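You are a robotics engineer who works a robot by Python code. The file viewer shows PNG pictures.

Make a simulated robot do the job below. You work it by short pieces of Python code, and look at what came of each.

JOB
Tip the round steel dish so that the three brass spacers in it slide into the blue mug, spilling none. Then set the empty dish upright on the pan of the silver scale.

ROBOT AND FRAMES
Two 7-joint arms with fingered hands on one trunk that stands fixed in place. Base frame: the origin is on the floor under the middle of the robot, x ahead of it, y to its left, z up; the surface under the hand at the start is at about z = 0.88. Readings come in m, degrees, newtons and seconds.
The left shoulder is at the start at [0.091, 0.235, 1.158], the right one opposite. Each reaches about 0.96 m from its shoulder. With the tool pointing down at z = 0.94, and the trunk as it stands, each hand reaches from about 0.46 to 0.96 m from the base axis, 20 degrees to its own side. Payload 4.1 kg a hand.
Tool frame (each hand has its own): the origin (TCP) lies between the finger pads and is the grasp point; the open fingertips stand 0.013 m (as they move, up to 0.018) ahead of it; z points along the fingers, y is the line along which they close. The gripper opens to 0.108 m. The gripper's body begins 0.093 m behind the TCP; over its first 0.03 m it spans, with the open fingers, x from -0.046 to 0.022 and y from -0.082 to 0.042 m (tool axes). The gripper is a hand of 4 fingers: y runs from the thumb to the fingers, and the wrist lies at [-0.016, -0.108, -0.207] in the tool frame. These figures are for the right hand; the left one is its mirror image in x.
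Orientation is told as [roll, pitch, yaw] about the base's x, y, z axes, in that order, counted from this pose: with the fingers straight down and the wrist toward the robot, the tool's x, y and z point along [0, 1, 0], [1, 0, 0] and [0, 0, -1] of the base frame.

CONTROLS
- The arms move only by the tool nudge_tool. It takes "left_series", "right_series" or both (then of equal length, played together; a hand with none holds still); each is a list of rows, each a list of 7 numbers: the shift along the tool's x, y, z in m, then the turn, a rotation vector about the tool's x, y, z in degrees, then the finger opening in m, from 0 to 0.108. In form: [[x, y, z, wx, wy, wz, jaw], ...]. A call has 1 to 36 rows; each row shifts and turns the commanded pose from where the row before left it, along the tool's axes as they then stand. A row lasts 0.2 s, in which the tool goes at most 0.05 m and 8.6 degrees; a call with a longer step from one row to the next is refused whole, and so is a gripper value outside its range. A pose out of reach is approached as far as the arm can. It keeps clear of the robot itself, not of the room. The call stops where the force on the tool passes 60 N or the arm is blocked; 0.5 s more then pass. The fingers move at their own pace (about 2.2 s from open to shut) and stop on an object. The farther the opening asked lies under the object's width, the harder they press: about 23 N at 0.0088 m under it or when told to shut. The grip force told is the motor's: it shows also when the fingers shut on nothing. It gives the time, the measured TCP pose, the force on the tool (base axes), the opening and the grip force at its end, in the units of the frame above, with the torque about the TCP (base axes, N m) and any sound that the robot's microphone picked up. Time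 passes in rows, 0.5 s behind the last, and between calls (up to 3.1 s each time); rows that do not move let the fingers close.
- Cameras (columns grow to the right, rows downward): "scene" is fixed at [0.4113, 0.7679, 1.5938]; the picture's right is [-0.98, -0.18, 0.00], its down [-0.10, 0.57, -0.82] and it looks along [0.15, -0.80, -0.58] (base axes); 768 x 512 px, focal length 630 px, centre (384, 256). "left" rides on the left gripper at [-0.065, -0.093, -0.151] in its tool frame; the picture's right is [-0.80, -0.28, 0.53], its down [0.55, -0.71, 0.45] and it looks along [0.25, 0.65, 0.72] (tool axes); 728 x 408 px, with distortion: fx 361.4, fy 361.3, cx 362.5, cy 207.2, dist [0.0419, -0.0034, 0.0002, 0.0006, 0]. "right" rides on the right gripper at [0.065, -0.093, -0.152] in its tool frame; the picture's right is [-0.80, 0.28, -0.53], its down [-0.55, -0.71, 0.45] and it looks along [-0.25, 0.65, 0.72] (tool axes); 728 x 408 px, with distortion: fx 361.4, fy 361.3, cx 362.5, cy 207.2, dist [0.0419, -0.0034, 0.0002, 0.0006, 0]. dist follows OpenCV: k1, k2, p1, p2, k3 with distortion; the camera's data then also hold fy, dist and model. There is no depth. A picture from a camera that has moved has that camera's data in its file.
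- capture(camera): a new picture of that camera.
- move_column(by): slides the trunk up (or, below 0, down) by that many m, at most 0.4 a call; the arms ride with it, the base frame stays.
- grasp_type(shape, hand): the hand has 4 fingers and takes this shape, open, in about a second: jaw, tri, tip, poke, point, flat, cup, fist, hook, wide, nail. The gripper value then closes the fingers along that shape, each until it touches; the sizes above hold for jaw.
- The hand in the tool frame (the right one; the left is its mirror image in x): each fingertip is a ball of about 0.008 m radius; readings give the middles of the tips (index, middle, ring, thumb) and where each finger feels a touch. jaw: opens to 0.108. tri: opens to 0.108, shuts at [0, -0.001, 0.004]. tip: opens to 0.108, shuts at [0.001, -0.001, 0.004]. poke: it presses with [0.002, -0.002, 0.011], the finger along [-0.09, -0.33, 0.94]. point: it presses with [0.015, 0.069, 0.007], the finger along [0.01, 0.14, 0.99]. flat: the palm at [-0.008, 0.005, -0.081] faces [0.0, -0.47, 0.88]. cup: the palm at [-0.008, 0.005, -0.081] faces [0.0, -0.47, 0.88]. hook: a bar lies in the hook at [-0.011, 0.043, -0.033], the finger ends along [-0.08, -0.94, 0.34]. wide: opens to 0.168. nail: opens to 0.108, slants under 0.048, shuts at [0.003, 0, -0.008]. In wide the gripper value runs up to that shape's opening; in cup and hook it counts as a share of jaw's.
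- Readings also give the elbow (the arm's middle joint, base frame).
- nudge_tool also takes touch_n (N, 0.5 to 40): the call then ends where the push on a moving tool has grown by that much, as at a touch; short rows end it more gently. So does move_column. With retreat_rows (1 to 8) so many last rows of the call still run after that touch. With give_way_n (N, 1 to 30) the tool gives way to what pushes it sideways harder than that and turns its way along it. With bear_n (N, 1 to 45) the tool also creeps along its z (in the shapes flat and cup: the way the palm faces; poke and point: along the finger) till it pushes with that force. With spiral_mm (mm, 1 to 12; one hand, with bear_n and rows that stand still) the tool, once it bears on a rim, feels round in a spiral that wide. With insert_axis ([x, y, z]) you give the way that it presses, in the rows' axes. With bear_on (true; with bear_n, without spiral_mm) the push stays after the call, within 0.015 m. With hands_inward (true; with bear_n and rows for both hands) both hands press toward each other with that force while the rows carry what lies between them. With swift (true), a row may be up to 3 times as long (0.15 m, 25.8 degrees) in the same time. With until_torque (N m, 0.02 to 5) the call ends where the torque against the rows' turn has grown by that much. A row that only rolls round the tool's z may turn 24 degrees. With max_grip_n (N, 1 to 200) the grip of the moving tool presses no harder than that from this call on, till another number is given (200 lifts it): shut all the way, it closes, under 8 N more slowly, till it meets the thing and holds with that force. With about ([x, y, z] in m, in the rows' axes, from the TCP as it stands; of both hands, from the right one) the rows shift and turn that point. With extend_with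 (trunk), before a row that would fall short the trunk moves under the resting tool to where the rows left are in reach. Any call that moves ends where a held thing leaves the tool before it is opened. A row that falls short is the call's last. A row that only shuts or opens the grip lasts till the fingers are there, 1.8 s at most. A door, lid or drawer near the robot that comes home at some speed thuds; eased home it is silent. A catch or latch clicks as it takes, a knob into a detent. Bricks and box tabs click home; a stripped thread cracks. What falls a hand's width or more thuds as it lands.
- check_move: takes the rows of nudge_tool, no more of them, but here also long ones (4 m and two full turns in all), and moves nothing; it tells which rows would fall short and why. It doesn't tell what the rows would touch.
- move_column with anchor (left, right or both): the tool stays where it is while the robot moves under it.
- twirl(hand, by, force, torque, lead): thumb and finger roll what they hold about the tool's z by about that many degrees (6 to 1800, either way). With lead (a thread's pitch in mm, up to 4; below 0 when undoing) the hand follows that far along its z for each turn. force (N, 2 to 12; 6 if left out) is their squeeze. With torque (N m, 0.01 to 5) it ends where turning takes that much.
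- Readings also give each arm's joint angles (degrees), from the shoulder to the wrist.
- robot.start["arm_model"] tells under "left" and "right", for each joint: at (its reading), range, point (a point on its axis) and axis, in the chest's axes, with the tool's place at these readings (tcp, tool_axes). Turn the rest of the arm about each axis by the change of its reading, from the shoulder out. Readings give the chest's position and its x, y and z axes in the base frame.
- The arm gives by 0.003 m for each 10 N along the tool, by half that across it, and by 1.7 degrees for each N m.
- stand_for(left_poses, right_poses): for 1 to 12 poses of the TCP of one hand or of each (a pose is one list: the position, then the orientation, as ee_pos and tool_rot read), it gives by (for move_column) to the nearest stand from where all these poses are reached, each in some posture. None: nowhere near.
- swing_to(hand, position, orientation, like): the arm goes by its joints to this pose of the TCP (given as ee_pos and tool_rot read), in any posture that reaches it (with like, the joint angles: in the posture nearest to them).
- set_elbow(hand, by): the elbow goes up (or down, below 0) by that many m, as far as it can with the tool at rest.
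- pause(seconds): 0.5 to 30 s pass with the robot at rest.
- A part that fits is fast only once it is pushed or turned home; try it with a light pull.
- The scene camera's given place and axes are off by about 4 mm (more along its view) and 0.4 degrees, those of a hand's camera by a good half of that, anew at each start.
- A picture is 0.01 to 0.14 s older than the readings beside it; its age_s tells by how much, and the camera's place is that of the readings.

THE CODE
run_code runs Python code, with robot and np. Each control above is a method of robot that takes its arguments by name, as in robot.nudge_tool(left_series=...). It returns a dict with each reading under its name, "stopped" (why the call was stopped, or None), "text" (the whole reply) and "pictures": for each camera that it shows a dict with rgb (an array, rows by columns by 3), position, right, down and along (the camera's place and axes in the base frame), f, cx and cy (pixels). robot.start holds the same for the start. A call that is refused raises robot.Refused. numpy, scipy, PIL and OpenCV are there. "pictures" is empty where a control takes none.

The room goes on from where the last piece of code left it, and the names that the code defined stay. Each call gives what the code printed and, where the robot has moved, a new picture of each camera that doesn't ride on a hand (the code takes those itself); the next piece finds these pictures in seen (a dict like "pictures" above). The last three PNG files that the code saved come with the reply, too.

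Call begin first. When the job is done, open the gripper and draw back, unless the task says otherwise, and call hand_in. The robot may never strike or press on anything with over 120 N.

Request:
begin()

```text
The code runs in /workdir/runs/start0.
clock: 0.0
left_ee_pos: [0.5863, 0.3459, 1.2439]
left_tool_rot: [0.0, 0.1, 0.0]
left_contact_force: [0.0, 0.4, -0.8]
left_ft_torque: [-0.04, -0.01, -0.01]
left_width: 0.1078
left_grip_force: 0.1
left_shape: jaw
left_fingertips: [[-0.0092, 0.0608, 0.0042], [0.0096, 0.0629, 0.0041], [0.0273, 0.0624, -0.0004], [0.0075, -0.0611, 0.0016]]
left_joint angles: [72.2, 73.6, -21.1, 114.5, 81.6, -107.5, 50.7]
left_elbow: [0.3107, 0.5455, 1.2147]
right_ee_pos: [0.621, -0.1754, 1.3123]
right_tool_rot: [-0.1, 0.1, 0.1]
right_contact_force: [0.0, -0.2, -0.4]
right_ft_torque: [-0.02, 0.01, 0.02]
right_width: 0.1076
right_grip_force: 0.2
right_shape: jaw
right_fingertips: [[0.0091, 0.061, 0.0041], [-0.0095, 0.0625, 0.0038], [-0.0276, 0.062, 0.0002], [-0.0063, -0.062, 0.0018]]
right_joint angles: [97.3, 55.9, -40.0, 103.8, 80.0, -111.5, 63.5]
right_elbow: [0.3971, -0.4248, 1.2945]
trunk travel left (down, up): [-0.65, 0.29]
chest position: [0.0044, 0.0011, 1.1421]
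chest axes: [[1.0, -0.0002, -0.0041], [0.0002, 1.0, -0.0007], [0.0041, 0.0007, 1.0]]
at 0 s; pictures: scene
```

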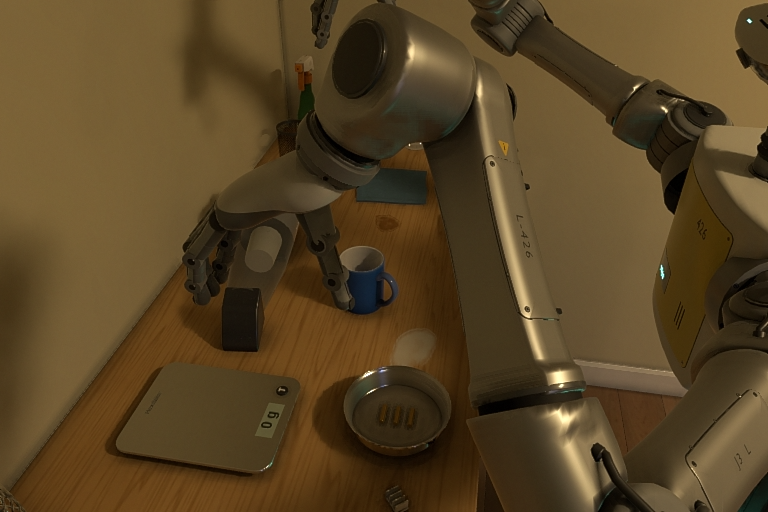

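```python
import numpy as np, cv2
from PIL import Image
print(robot.start.keys())
print(robot.start['arm_model'])
for c in ['scene','left','right']:
    r=robot.capture(camera=c)
    p=r['pictures'][c]
    print(c,{k:v for k,v in p.items() if k!='rgb'})
    im=Image.fromarray(p['rgb'])
    im=im.resize((im.width*2,im.height*2),Image.LANCZOS)
    im.save(f'{c}.png')
print(r['text'])
```

```text
dict_keys(['stopped', 'text', 'clock', 'left_ee_pos', 'left_tool_rot', 'left_contact_force', 'left_ft_torque', 'left_width', 'left_grip_force', 'left_shape', 'left_fingertips', 'left_joint angles', 'left_elbow', 'right_ee_pos', 'right_tool_rot', 'right_contact_force', 'right_ft_torque', 'right_width', 'right_grip_force', 'right_shape', 'right_fingertips', 'right_joint angles', 'right_elbow', 'trunk travel left (down, up)', 'chest position', 'chest axes', 'pictures', 'arm_model'])
{'left': {'at': [72.25, 73.59, -21.07, 114.53, 81.65, -107.5, 50.72], 'range': [[-66.0, 170.0], [-23.0, 147.0], [-147.0, 147.0], [2.0, 144.0], [-164.0, 164.0], [-115.0, 115.0], [-172.0, 172.0]], 'point': [[0.0653, 0.1649, 0.0007], [0.0859, 0.234, 0.0153], [0.1464, 0.3311, 0.0253], [0.3055, 0.5443, 0.0711], [0.3594, 0.4849, 0.1468], [0.4661, 0.3603, 0.3133], [0.4995, 0.3604, 0.2696]], 'axis': [[0.0012, -0.9551, -0.2962], [0.3011, -0.2821, 0.9109], [-0.5267, -0.8455, -0.0877], [0.6336, -0.3217, -0.7036], [-0.2969, 0.7387, -0.6051], [-0.6148, -0.6327, -0.4708], [-0.6075, -0.0006, 0.7943]], 'slides': [False, False, False, False, False, False, False], 'tcp': [0.5758, 0.3443, 0.1071], 'tool_axes': [[0.0, 1.0, 0.0008], [1.0, 0.0, 0.0072], [0.0072, 0.0008, -1.0]]}, 'right': {'at': [97.29, 55.94, -40.02, 103.77, 79.97, -111.45, 63.53], 'range': [[-66.0, 170.0], [-23.0, 147.0], [-147.0, 147.0], [2.0, 144.0], [-164.0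, 164.0], [-115.0, 115.0], [-172.0, 172.0]], 'point': [[0.0653, -0.1664, 0.0005], [0.0868, -0.2328, 0.0239], [0.1755, -0.2981, 0.0563], [0.392, -0.428, 0.1518], [0.4292, -0.352, 0.2225], [0.4996, -0.1941, 0.3798], [0.533, -0.194, 0.3361]], 'axis': [[-0.0012, -0.9555, 0.2949], [0.1307, -0.2925, -0.9473], [0.7724, -0.5689, 0.2823], [-0.56, -0.4006, 0.7252], [0.107, 0.833, 0.5428], [0.7114, -0.4456, 0.5435], [0.6073, 0.0006, -0.7945]], 'slides': [False, False, False, False, False, False, False], 'tcp': [0.6092, -0.1777, 0.1736], 'tool_axes': [[-0.0005, 1.0, 0.0004], [1.0, 0.0005, 0.0069], [0.0069, 0.0004, -1.0]]}}
scene {'position': array([0.4113, 0.7679, 1.5938]), 'right': array([-0.9838, -0.179 ,  0.    ]), 'down': array([-0.103 ,  0.5661, -0.8179]), 'along': array([ 0.1464, -0.8047, -0.5754]), 'f': 630.4, 'cx': 384.0, 'cy': 256.0, 'age_s': 0.069}
left {'position': array([0.4932, 0.2823, 1.3964]), 'right': array([-0.2835, -0.7977, -0.5323]), 'down': array([-0.706 ,  0.5492, -0.4471]), 'along': array([ 0.649 ,  0.249 , -0.7189]), 'f': 361.4, 'cx': 362.5, 'cy': 207.2, 'fy': 361.3, 'dist': array([ 0.0419, -0.0034,  0.0002,  0.0006,  0.    ]), 'model': 'radial', 'age_s': 0.047}
right {'position': array([ 0.5265, -0.112 ,  1.4626]), 'right': array([ 0.2843, -0.797 ,  0.5329]), 'down': array([-0.7064, -0.55  , -0.4455]), 'along': array([ 0.6481, -0.2499, -0.7194]), 'f': 361.4, 'cx': 362.5, 'cy': 207.2, 'fy': 361.3, 'dist': array([ 0.0419, -0.0034,  0.0002,  0.0006,  0.    ]), 'model': 'radial', 'age_s': 0.025}
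taken
at 0 s; pictures: scene.png, left.png, right.png
```

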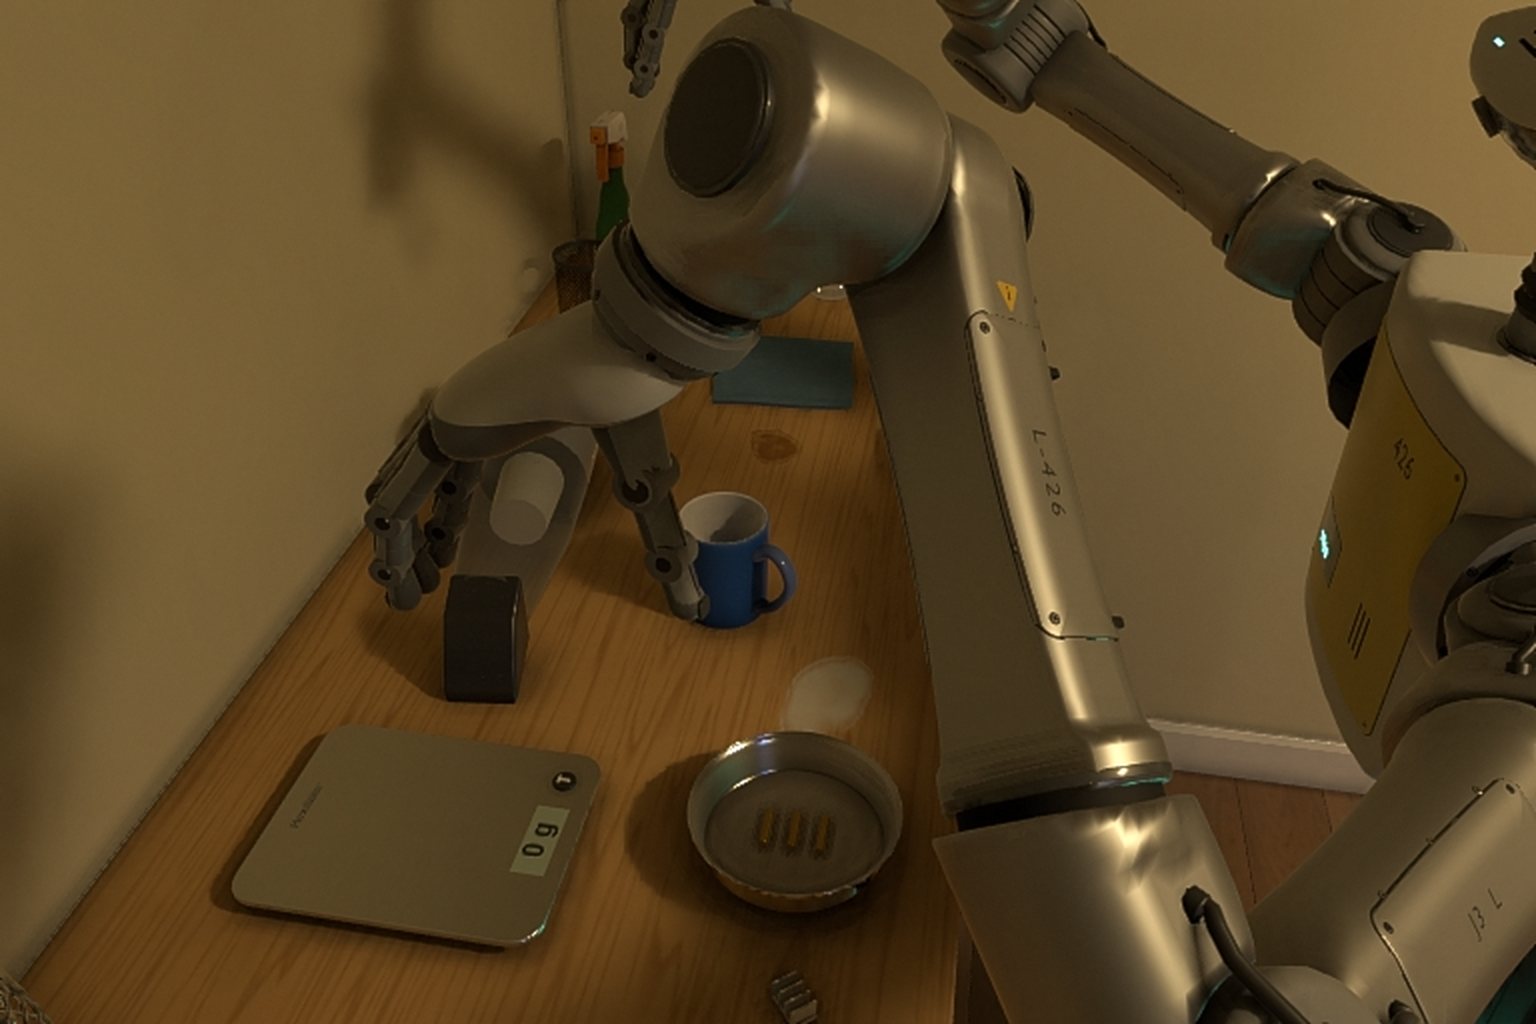

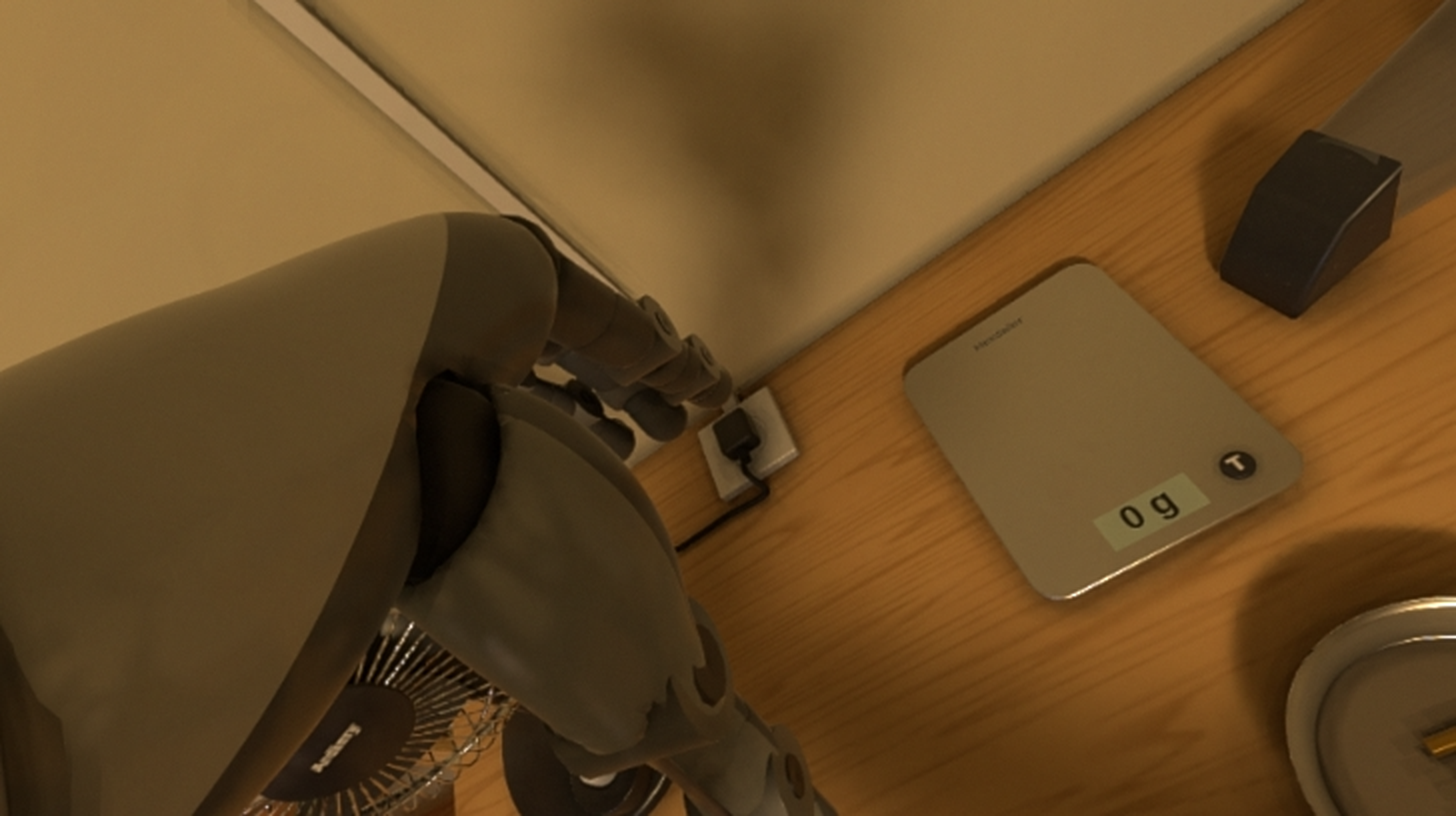

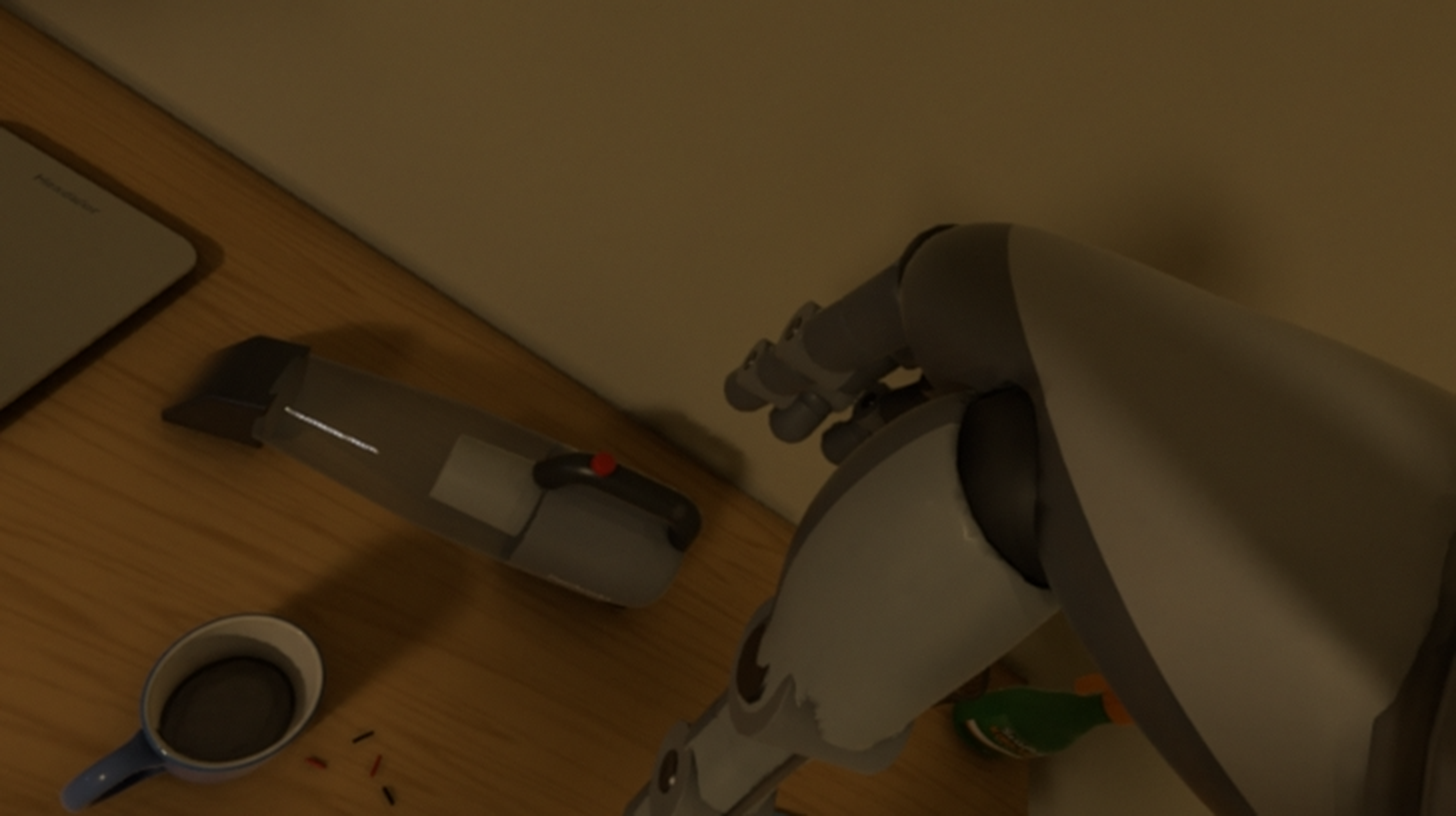

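```python
from scipy.spatial.transform import Rotation as Rot
R0=np.array([[0,1,0],[1,0,0],[0,0,-1.]]).T
def rpy2R(rpy): return Rot.from_euler('xyz',rpy,degrees=True).as_matrix()@R0
def R2rpy(R): return Rot.from_matrix(R@R0.T).as_euler('xyz',degrees=True)
def Kd(p):
    K=np.array([[p['f'],0,p['cx']],[0,p.get('fy',p['f']),p['cy']],[0,0,1.]])
    d=np.array(p.get('dist',np.zeros(5)),float)
    return K,d
def camR(p):
    M=np.array([p['right'],p['down'],p['along']]).T
    u,s,vt=np.linalg.svd(M); return u@vt
def ray(p,u,v):
    K,d=Kd(p)
    n=cv2.undistortPoints(np.array([[[u,v]]],float),K,d)[0,0]
    r=camR(p)@np.array([n[0],n[1],1]); return np.array(p['position']),r/np.linalg.norm(r)
def onz(p,u,v,z):
    o,r=ray(p,u,v); return o+r*(z-o[2])/r[2]
def proj(p,P):
    P=np.atleast_2d(P); K,d=Kd(p)
    Q=(P-np.array(p['position']))@camR(p)
    uv,_=cv2.projectPoints(Q.reshape(-1,1,3),np.zeros(3),np.zeros(3),K,d); return uv[:,0]
def tri(obs):
    A=np.zeros((3,3));b=np.zeros(3)
    for p,u,v in obs:
        o,r=ray(p,u,v);M=np.eye(3)-np.outer(r,r);A+=M;b+=M@o
    X=np.linalg.solve(A,b)
    return X,[np.round(proj(p,X)[0]-[u,v],1) for p,u,v in obs]
def cap(c):
    return robot.capture(camera=c)['pictures'][c]
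def save(p,name,box=None,s=2,gain=1.0):
    a=p['rgb'] if isinstance(p,dict) else p
    a=np.clip(a.astype(float)*gain,0,255).astype(np.uint8)
    im=Image.fromarray(a)
    if box: im=im.crop(box)
    im=im.resize((int(im.width*s),int(im.height*s)),Image.LANCZOS); im.save(name)
S0=cap('scene');L0=cap('left');Rr0=cap('right')
np.set_printoptions(precision=4,suppress=True,linewidth=160)
print('T button',tri([(S0,282,390),(L0,618.5,232.5)]))
print('disp',tri([(S0,272.5,415),(L0,582,252)]))
print('dish bottom',onz(S0,397,418,0.882), 'rim',[onz(S0,u,v,0.91) for u,v in [(344,408),(451,410),(398,366),(398,449)]])
print('mug',tri([(S0,362,259),(Rr0,116,345)]))
for u,v in [(116,445),(168,362),(301,380),(265,474)]: print(onz(S0,u,v,0.9))
for u,v in [(478,510),(470,350),(432,160),(0,500),(190,260)]: print('edge',onz(S0,u,v,0.88))
save(S0,'a.png',(300,220,500,512),4,1.5)
```

```text
T button (array([0.6717, 0.1649, 0.9042]), [array([0.5, 0.2]), array([-0.5, -0.5])])
disp (array([0.672 , 0.2093, 0.901 ]), [array([0.2, 0.1]), array([-0.1, -0.2])])
dish bottom [0.5016 0.1673 0.882 ] rim [array([0.5741, 0.1866, 0.91  ]), array([0.426 , 0.1633, 0.91  ]), array([0.5128, 0.0919, 0.91  ]), array([0.4883, 0.2418, 0.91  ])]
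mug (array([ 0.6034, -0.0818,  0.9752]), [array([0.2, 0. ]), array([ 0.2, -0.3])])
[0.8626 0.2954 0.9   ]
[0.865  0.1371 0.9   ]
[0.6522 0.1368 0.9   ]
[0.651 0.303 0.9  ]
edge [0.3783 0.292  0.88  ]
edge [0.4081 0.0056 0.88  ]
edge [ 0.5493 -0.6642  0.88  ]
edge [0.9762 0.3865 0.88  ]
edge [ 0.9627 -0.1493  0.88  ]
at 0 s; pictures: a.png
```

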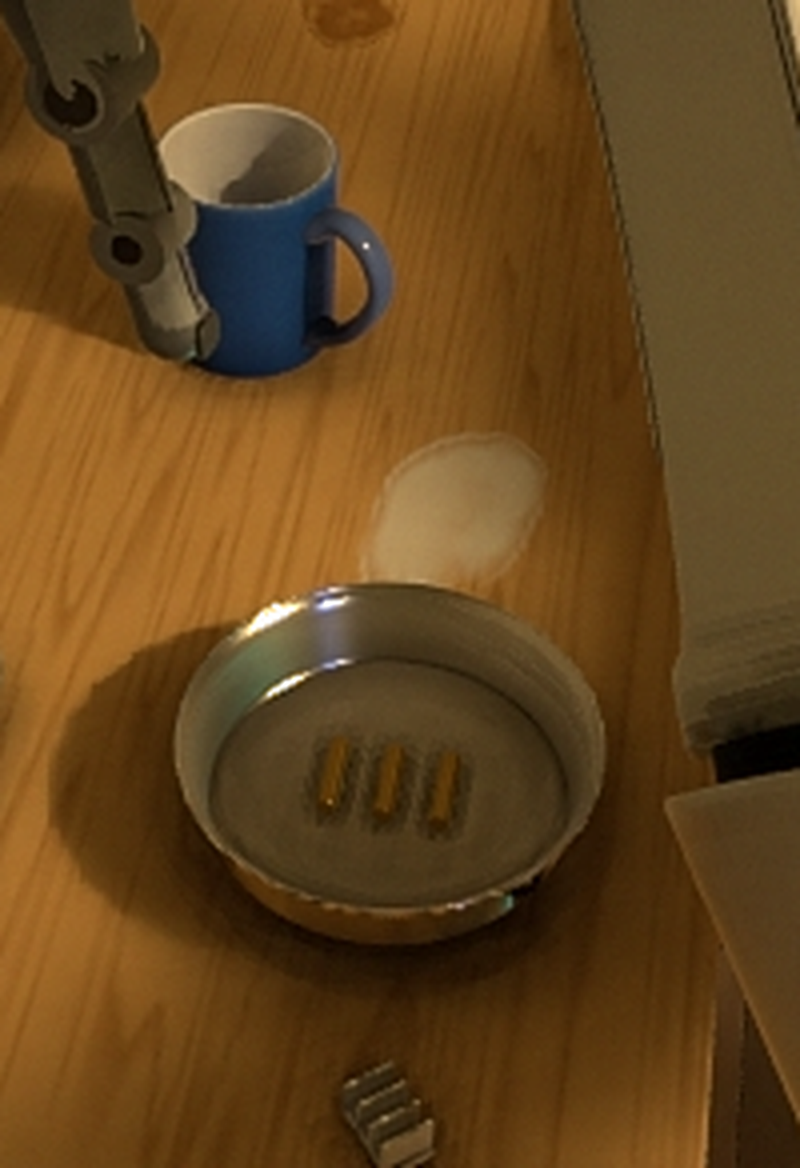

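```python
ST={'r':robot.start}
def upd(r): ST['r']=r; return r
def pose(h):
    r=ST['r']; return np.array(r[h+'_ee_pos']),rpy2R(r[h+'_tool_rot'])
JAW={'left':0.108,'right':0.108}
def rows_path(p0,Ra,way,jaw):
    rows=[]
    for p,R in way:
        d=Ra.T@(p-p0); w=Rot.from_matrix(Ra.T@R).as_rotvec(degrees=True)
        rows.append([*map(float,d),*map(float,w),float(jaw)]); p0,Ra=p,R
    return rows
def interp(p0,Ra,p1,R1,step=0.03,astep=6,n=None):
    w=Rot.from_matrix(Ra.T@R1).as_rotvec()
    if n is None: n=int(max(1,np.ceil(np.linalg.norm(p1-p0)/step),np.ceil(np.degrees(np.linalg.norm(w))/astep)))
    return [(p0+(p1-p0)*k/n,Ra@Rot.from_rotvec(w*k/n).as_matrix()) for k in range(1,n+1)]
def brief(r,h):
    print(h,'stop:',r['stopped'],'pos',r[h+'_ee_pos'],'rot',r[h+'_tool_rot'],'F',r[h+'_contact_force'],'T',r[h+'_ft_torque'],'w',r[h+'_width'],'g',r[h+'_grip_force'],'q',r[h+'_joint angles'],'elb',r[h+'_elbow'])
def goto(h,p=None,R=None,step=0.03,astep=6,jaw=None,check=False,**kw):
    p0,Ra=pose(h)
    p=p0 if p is None else np.array(p,float)
    R=Ra if R is None else (rpy2R(R) if np.shape(R)==(3,) else R)
    if jaw is not None and not check: JAW[h]=jaw
    rows=rows_path(p0,Ra,interp(p0,Ra,p,R,step,astep),JAW[h])
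    if check:
        r=robot.check_move(**{h+'_series':rows}); print(r['text']); return r
    for i in range(0,len(rows),36):
        r=upd(robot.nudge_tool(**{h+'_series':rows[i:i+36]},**kw))
        if r['stopped']: break
    brief(r,h); return r
CAMT={'left':(np.array([-0.065,-0.093,-0.151]),np.array([0.25,0.65,0.72])),'right':(np.array([0.065,-0.093,-0.152]),np.array([-0.25,0.65,0.72]))}
def campose(h,p,rpy):
    R=rpy2R(rpy); return np.array(p)+R@CAMT[h][0],R@CAMT[h][1]
for h,p,rpy in [('left',[0.44,0.30,1.16],[0,0,-25]),('left',[0.48,0.26,1.13],[0,15,-20]),('right',[0.53,-0.2,1.15],[0,10,50])]:
    c,a=campose(h,p,rpy); print(h,c,a,c+a*(0.9-c[2])/a[2])
    goto(h,p,rpy,check=True)
```

```text
left [0.3282 0.2804 1.311 ] [ 0.6948 -0.0481 -0.72  ] [0.7248 0.2529 0.9   ]
every row is in reach
left fingertips at the last pose, as now bent (base frame): [[0.49, 0.265, 1.158], [0.499, 0.282, 1.158], [0.507, 0.299, 1.162], [0.386, 0.332, 1.159]]
left [0.4101 0.2163 1.2999] [ 0.5004  0.0839 -0.8637] [0.6418 0.2551 0.9   ]
every row is in reach
left fingertips at the last pose, as now bent (base frame): [[0.53, 0.231, 1.112], [0.537, 0.249, 1.112], [0.544, 0.265, 1.116], [0.425, 0.286, 1.145]]
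right [ 0.4383 -0.2082  1.3158] [ 0.5226  0.2339 -0.8219] [ 0.7027 -0.0898  0.9   ]
every row is in reach
right fingertips at the last pose, as now bent (base frame): [[0.559, -0.15, 1.135], [0.574, -0.161, 1.135], [0.588, -0.172, 1.139], [0.494, -0.252, 1.158]]
at 0 s; pictures: scene
```

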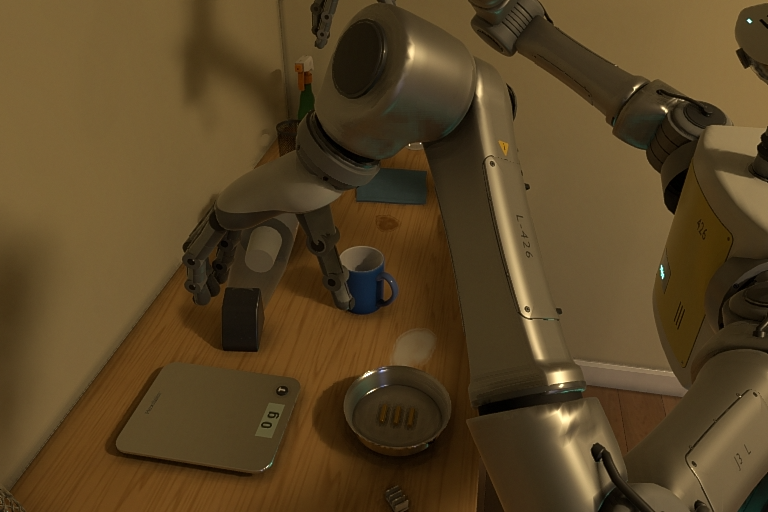

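```python
goto('left',[0.48,0.28,1.14],[0,15,-25])
goto('right',[0.50,-0.2,1.17],[0,10,50])
L1=cap('left');Rr1=cap('right');S1=cap('scene')
save(L1,'l.png',gain=1.3);save(Rr1,'r.png',gain=1.8)
```

```text
left stop: None pos [0.4797, 0.2791, 1.1412] rot [0.3, 14.8, -24.7] F [0.0, 0.6, -0.2] T [0.04, 0.0, 0.01] w 0.1078 g 0.1 q [66.7, 80.1, -24.0, 131.8, 103.6, -98.3, 45.2] elb [0.2738, 0.5701, 1.2111]
right stop: None pos [0.4976, -0.2005, 1.1713] rot [0.0, 10.0, 49.8] F [-0.5, -0.6, 0.5] T [-0.01, -0.01, 0.0] w 0.1076 g 0.0 q [77.4, 72.4, -31.3, 126.8, 107.7, -91.2, 27.5] elb [0.3223, -0.5347, 1.2263]
at 5 s; pictures: scene, l.png, r.png
```

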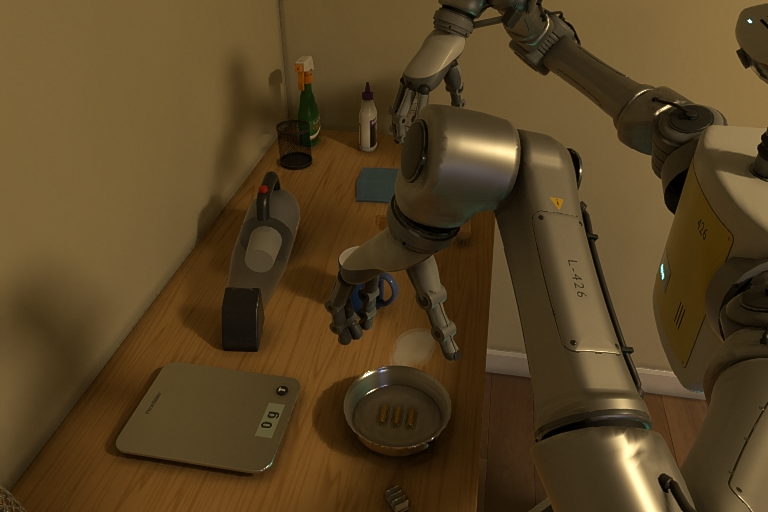

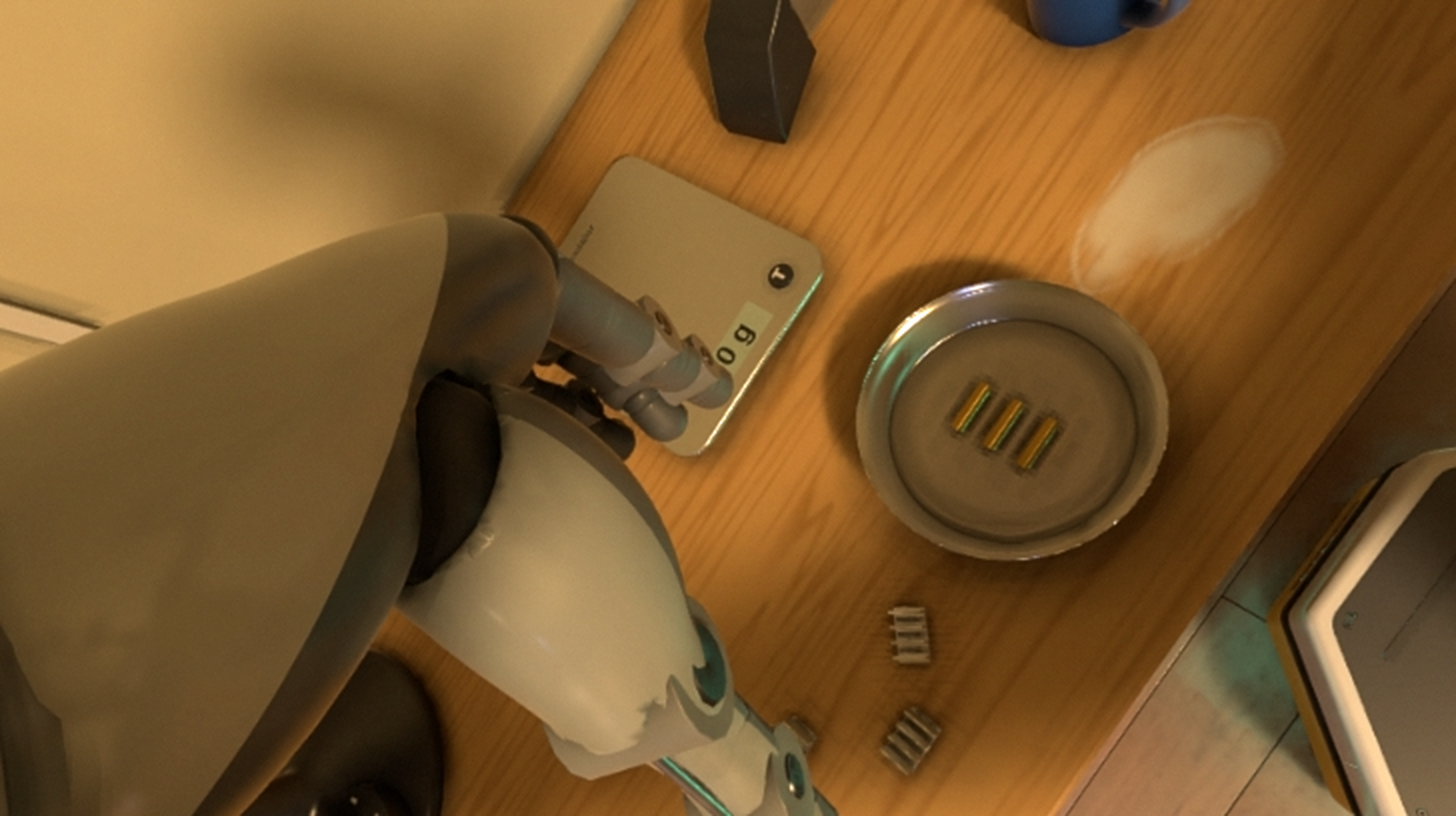

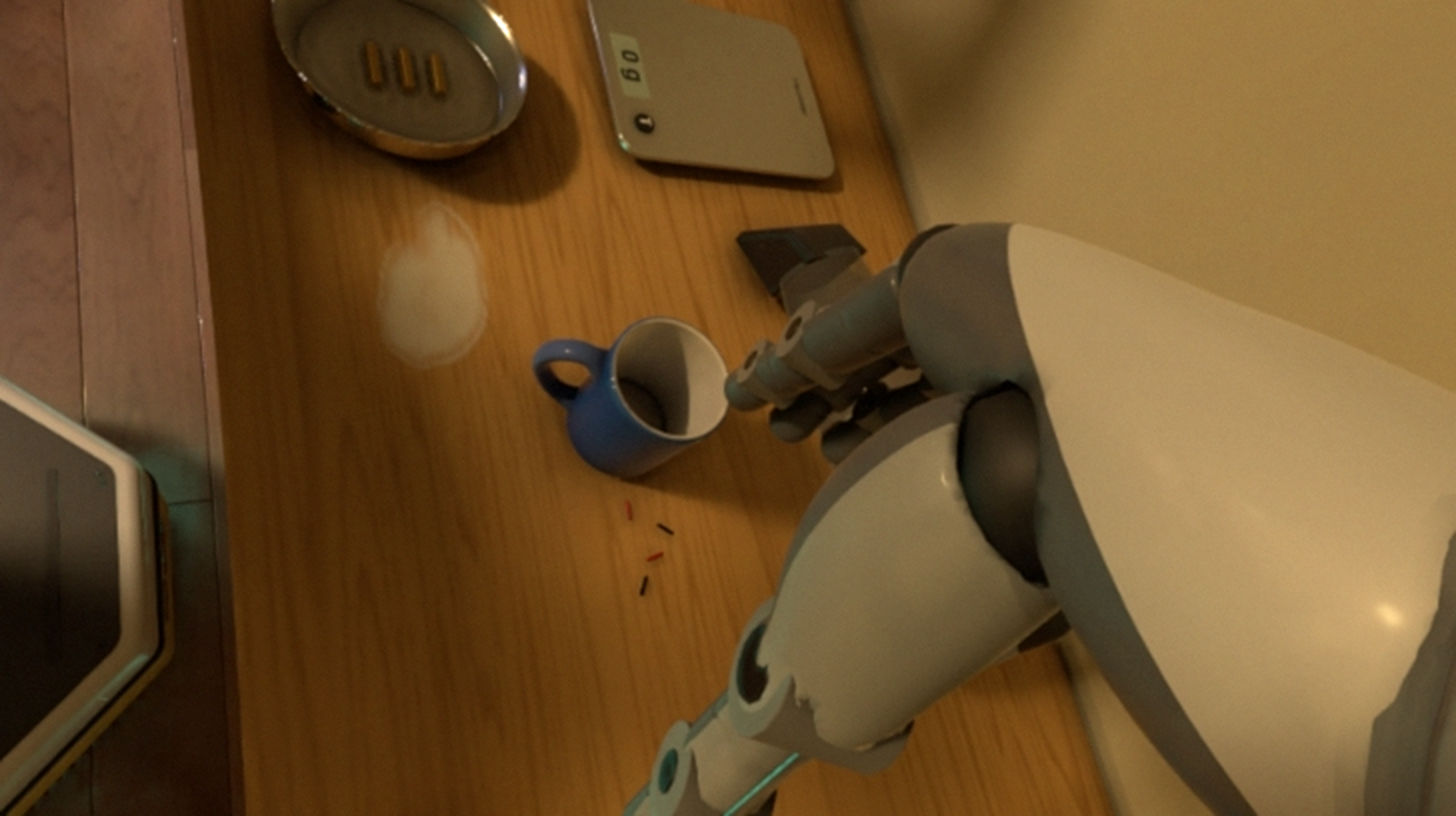

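```python
save(L1,'l.png',(410,120,610,300),6,1.4);save(Rr1,'r.png',(250,140,380,250),8,2.2);save(Rr1,'r2.png',(120,0,280,100),7,2.2)
```

```text
at 5 s; pictures: l.png, r.png, r2.png
```

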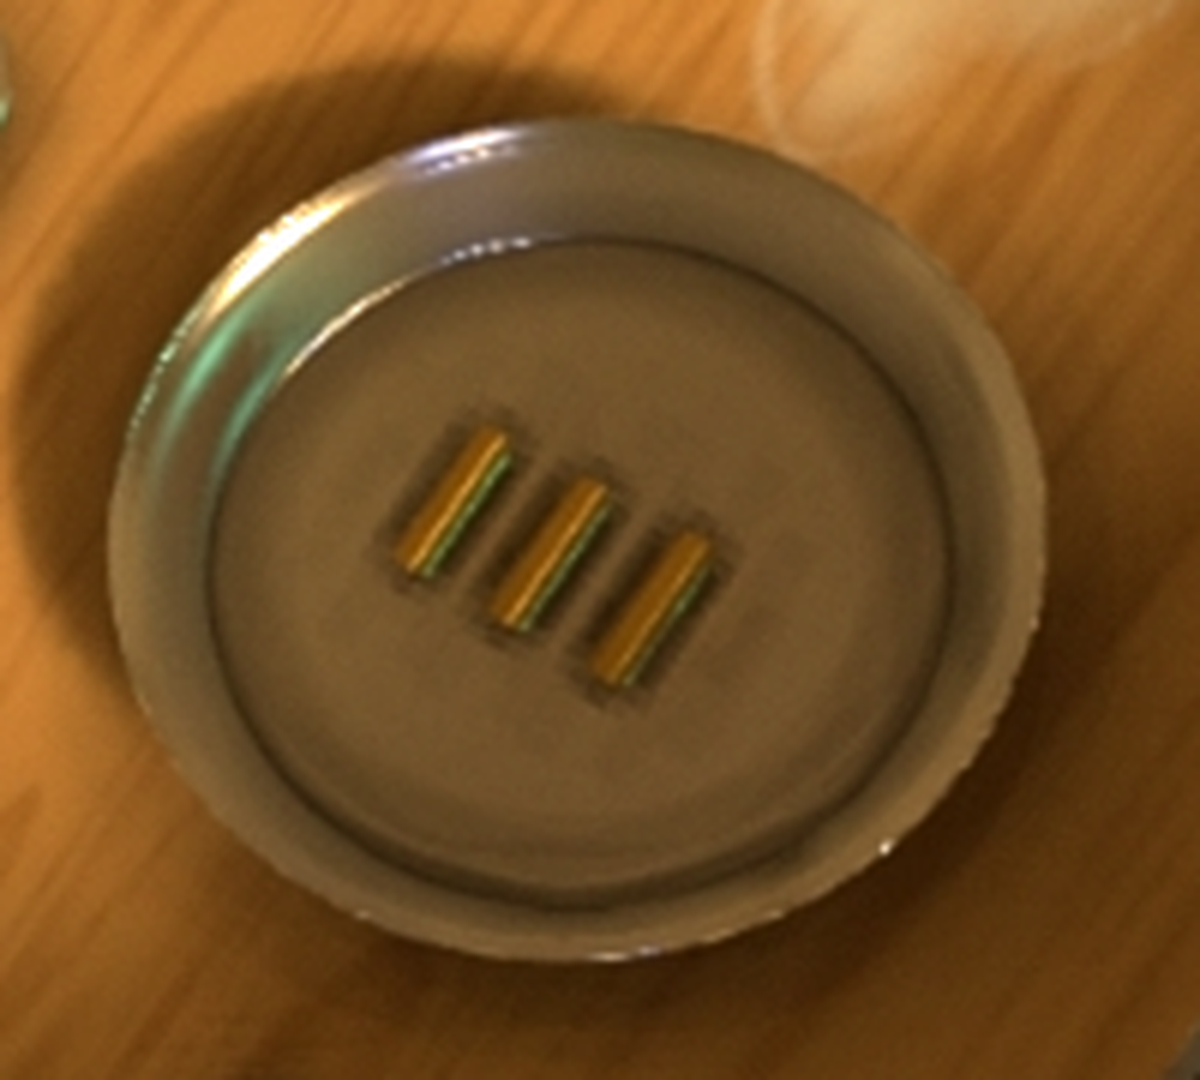

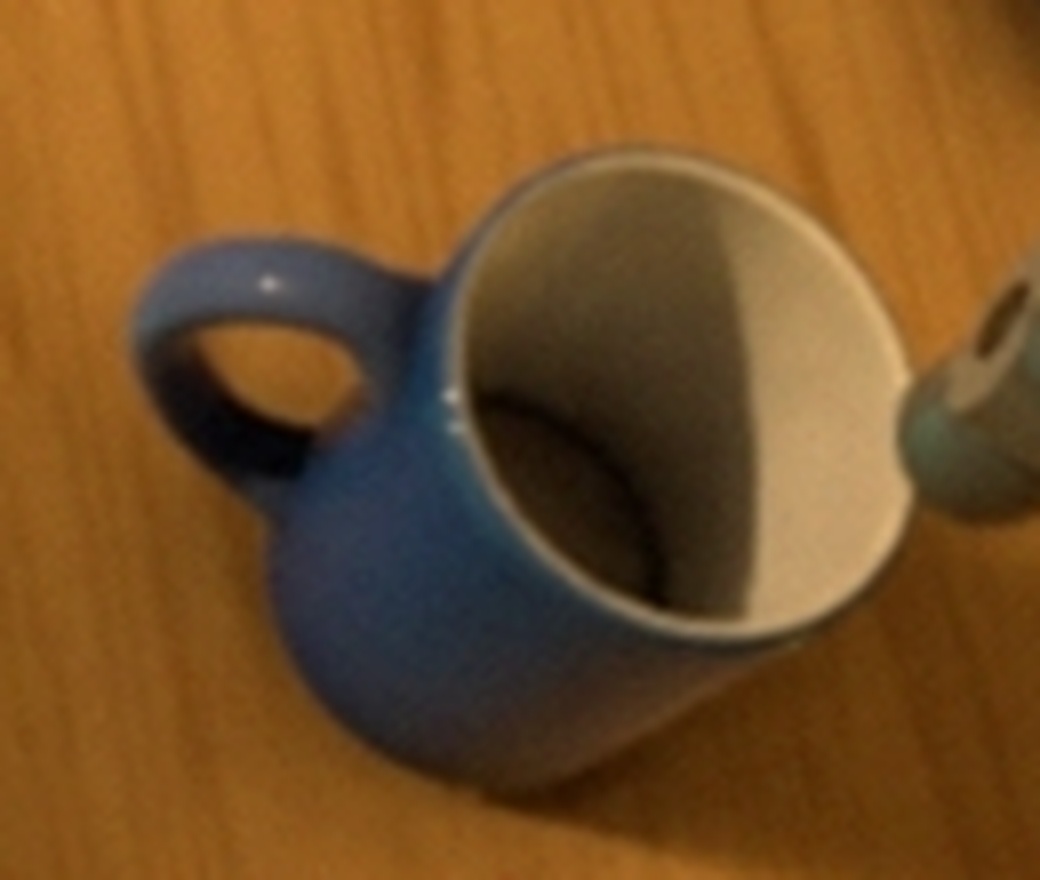

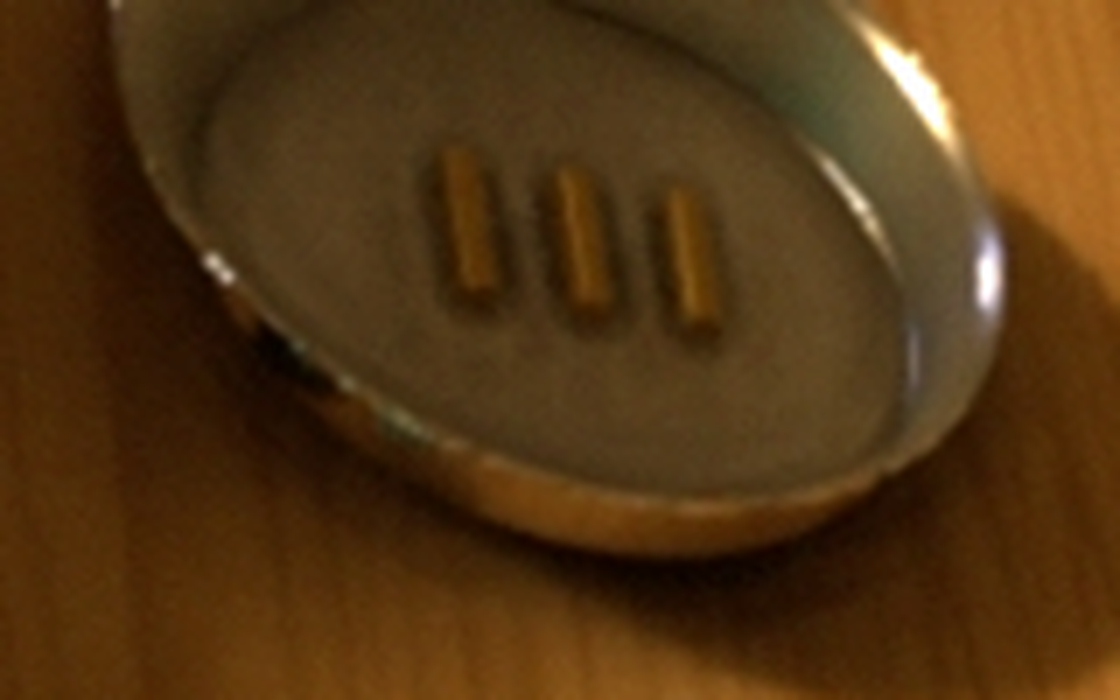

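```python
from scipy.optimize import least_squares
def Z(pts,x0,y0,s): return [((u+0.5)/s+x0-0.5,(v+0.5)/s+y0-0.5) for u,v in pts]
def fitcirc(obs,x0,fixz=None):
    def res(x):
        out=[]
        z=x[2] if fixz is None else fixz
        for p,pts in obs:
            for u,v in pts:
                P=onz(p,u,v,z); out.append(np.hypot(*(P[:2]-x[:2]))-x[3])
        return np.array(out)
    s=least_squares(res,x0); return s.x,np.round(np.std(s.fun)*1000,2)
rimL=Z([(108,560),(130,420),(200,295),(330,185),(450,132),(580,117),(720,137),(860,205),(980,320),(1048,500),(1030,650),(960,775),(885,855),(770,920),(570,964),(360,920),(220,820),(140,700)],410,120,6)
rimR=Z([(110,20),(135,140),(215,280),(345,395),(450,452),(600,497),(730,507),(880,478),(970,410),(1005,290),(980,190),(920,70),(855,0)],120,0,7)
rimS=Z([(174,750),(200,680),(270,615),(385,582),(500,605),(580,675),(606,760),(575,845),(510,895),(400,912),(290,893),(210,835)],300,220,4)
print('rim',fitcirc([(L1,rimL),(Rr1,rimR),(S0,rimS)],[0.5,0.17,0.91,0.074]))
print('rim LR',fitcirc([(L1,rimL),(Rr1,rimR)],[0.5,0.17,0.91,0.074]))
print('rim LS',fitcirc([(L1,rimL),(S0,rimS)],[0.5,0.17,0.91,0.074]))
flL=Z([(210,580),(235,450),(300,355),(440,262),(590,240),(750,272),(880,375),(950,550),(910,715),(780,850),(570,910),(380,865),(255,740)],410,120,6)
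flR=Z([(197,180),(220,75),(290,5),(560,0),(700,50),(830,165),(905,300),(895,440)],120,0,7)
flS=Z([(210,790),(240,720),(330,665),(400,660),(500,695),(565,770),(560,830)],300,220,4)
print('floor',fitcirc([(L1,flL),(Rr1,flR),(S0,flS)],[0.5,0.17,0.88,0.064]))
print('floor LR',fitcirc([(L1,flL),(Rr1,flR)],[0.5,0.17,0.88,0.064]))
mR1=Z([(455,340),(480,235),(550,175),(640,152),(740,180),(830,250),(895,350),(905,520),(850,595),(740,633),(640,615),(540,545),(475,445)],250,140,8)
mS=Z([(165,140),(200,113),(255,104),(310,120),(338,158),(315,192),(255,208),(200,200)],300,220,4)
mR0=Z([(143,715),(155,665),(200,628),(255,615),(300,630),(322,675),(305,720),(260,757),(205,768),(160,750)],0,0,2)
print('mug',fitcirc([(Rr1,mR1),(S0,mS),(Rr0,mR0)],[0.6,-0.08,0.975,0.04]))
print('mug RR',fitcirc([(Rr1,mR1),(Rr0,mR0)],[0.6,-0.08,0.975,0.04]))
print('T',tri([(S0,282,390),(L0,618.5,232.5),(L1,390,137.5),(Rr1,322,61.5)]))
for a,b in [((495,432),(700,325)),((415,572),(678,190)),((697,537),(480,292)),((612,682),(457,152))]:
    print(tri([(L1,*Z([a],410,120,6)[0]),(Rr1,*Z([b],120,0,7)[0])]))
```

```text
rim (array([0.4998, 0.1773, 0.9225, 0.075 ]), np.float64(0.94))
rim LR (array([0.5002, 0.1775, 0.9221, 0.0753]), np.float64(0.68))
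rim LS (array([0.4992, 0.1777, 0.9234, 0.0748]), np.float64(0.85))
floor (array([0.5003, 0.1778, 0.8948, 0.0632]), np.float64(0.85))
floor LR (array([0.5001, 0.1779, 0.8946, 0.0634]), np.float64(0.81))
mug (array([ 0.6051, -0.082 ,  0.9764,  0.0379]), np.float64(0.92))
mug RR (array([ 0.6044, -0.0828,  0.9793,  0.0376]), np.float64(0.72))
T (array([0.6736, 0.1624, 0.9005]), [array([-0. ,  0.5]), array([ 0.5, -1.5]), array([-0.2,  0.1]), array([-0.8, -0.3])])
(array([0.5199, 0.1624, 0.8999]), [array([-0.3, -0.1]), array([-0.2,  0. ])])
(array([0.5186, 0.1925, 0.9009]), [array([-1.3, -0.8]), array([-1.3,  0. ])])
(array([0.4807, 0.1622, 0.8996]), [array([-0.8, -0.4]), array([-0.7, -0. ])])
(array([0.4793, 0.192 , 0.9009]), [array([-1.6, -1. ]), array([-1.6, -0.1])])
at 5 s; pictures: none, as the robot has not moved
```

```python
print('bits',tri([(Rr0,158.5,381.5),(Rr1,315,255)]),tri([(Rr0,194.5,397.5),(Rr1,322,293)]),tri([(Rr0,188,383),(Rr1,327.7,278)]))
r=upd(robot.grasp_type(shape='wide',hand='left')); print(r['text'])
JAW['left']=0.168
S2=cap('scene'); save(S2,'a.png',(280,180,520,400),4,1.5)
for w in [0.16,0.15,0.14,0.13]:
    r=upd(robot.nudge_tool(left_series=[[0,0,0,0,0,0,w]])); print(w,r['left_width'],r['left_fingertips'])
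    if w==0.14: S3=cap('scene'); save(S3,'b.png',(280,180,520,400),4,1.5)
r=upd(robot.nudge_tool(left_series=[[0,0,0,0,0,0,0.168]])); print(r['left_width'],r['left_fingertips'])
```

```text
bits (array([ 0.5995, -0.1437,  0.8909]), [array([-0.4,  0.1]), array([0.3, 0.3])]) (array([ 0.6001, -0.1937,  0.887 ]), [array([-0.4,  0.1]), array([0.3, 0.3])]) (array([ 0.611 , -0.1765,  0.8901]), [array([-0.4,  0.1]), array([0.3, 0.3])])
clock: 6.0
left_ee_pos: [0.4797, 0.2786, 1.1422]
left_tool_rot: [0.3, 14.8, -24.7]
left_contact_force: [0.2, 0.1, 0.1]
left_ft_torque: [0.04, -0.01, -0.02]
left_width: 0.1629
left_grip_force: 0.1
left_shape: wide
left_fingertips: [[-0.009, 0.0905, -0.0167], [0.01, 0.09, -0.0178], [0.0271, 0.0909, -0.0197], [0.0101, -0.0891, -0.0144]]
left_joint angles: [66.6, 80.0, -24.1, 131.9, 103.5, -98.3, 45.3]
left_elbow: [0.2738, 0.5701, 1.2111]
right_ee_pos: [0.4979, -0.2021, 1.1703]
right_tool_rot: [0.1, 10.1, 49.8]
right_contact_force: [0.2, -0.2, 0.4]
right_ft_torque: [0.0, 0.0, 0.02]
right_width: 0.1076
right_grip_force: 0.0
right_shape: jaw
right_fingertips: [[0.0091, 0.061, 0.0041], [-0.0095, 0.0625, 0.0038], [-0.0276, 0.062, 0.0002], [-0.0063, -0.062, 0.0018]]
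right_joint angles: [77.4, 72.5, -31.2, 126.6, 107.8, -91.3, 27.4]
right_elbow: [0.3223, -0.5347, 1.2263]
trunk travel left (down, up): [-0.65, 0.29]
chest position: [0.0039, 0.0001, 1.1429]
chest axes: [[1.0, 0.0, -0.0035], [0.0, 1.0, -0.0002], [0.0035, 0.0002, 1.0]]
0.16 0.1609 [[-0.0083, 0.0882, -0.0159], [0.0105, 0.0881, -0.0155], [0.028, 0.0882, -0.0198], [0.0101, -0.0891, -0.0144]]
0.15 0.1497 [[-0.0076, 0.0816, -0.0109], [0.01, 0.0824, -0.0103], [0.0285, 0.0835, -0.0154], [0.0104, -0.0819, -0.0118]]
0.14 0.142 [[-0.0074, 0.0754, -0.0044], [0.0102, 0.0766, -0.0064], [0.0276, 0.0777, -0.0102], [0.0089, -0.0728, -0.0036]]
0.13 0.1307 [[-0.0088, 0.0718, -0.0028], [0.0097, 0.0739, -0.0028], [0.0271, 0.0738, -0.0056], [0.0089, -0.0728, -0.004]]
0.168 [[-0.0079, 0.0926, -0.019], [0.0106, 0.0912, -0.019], [0.0268, 0.0922, -0.0231], [0.0095, -0.0897, -0.016]]
at 11 s; pictures: scene, a.png, b.png
```

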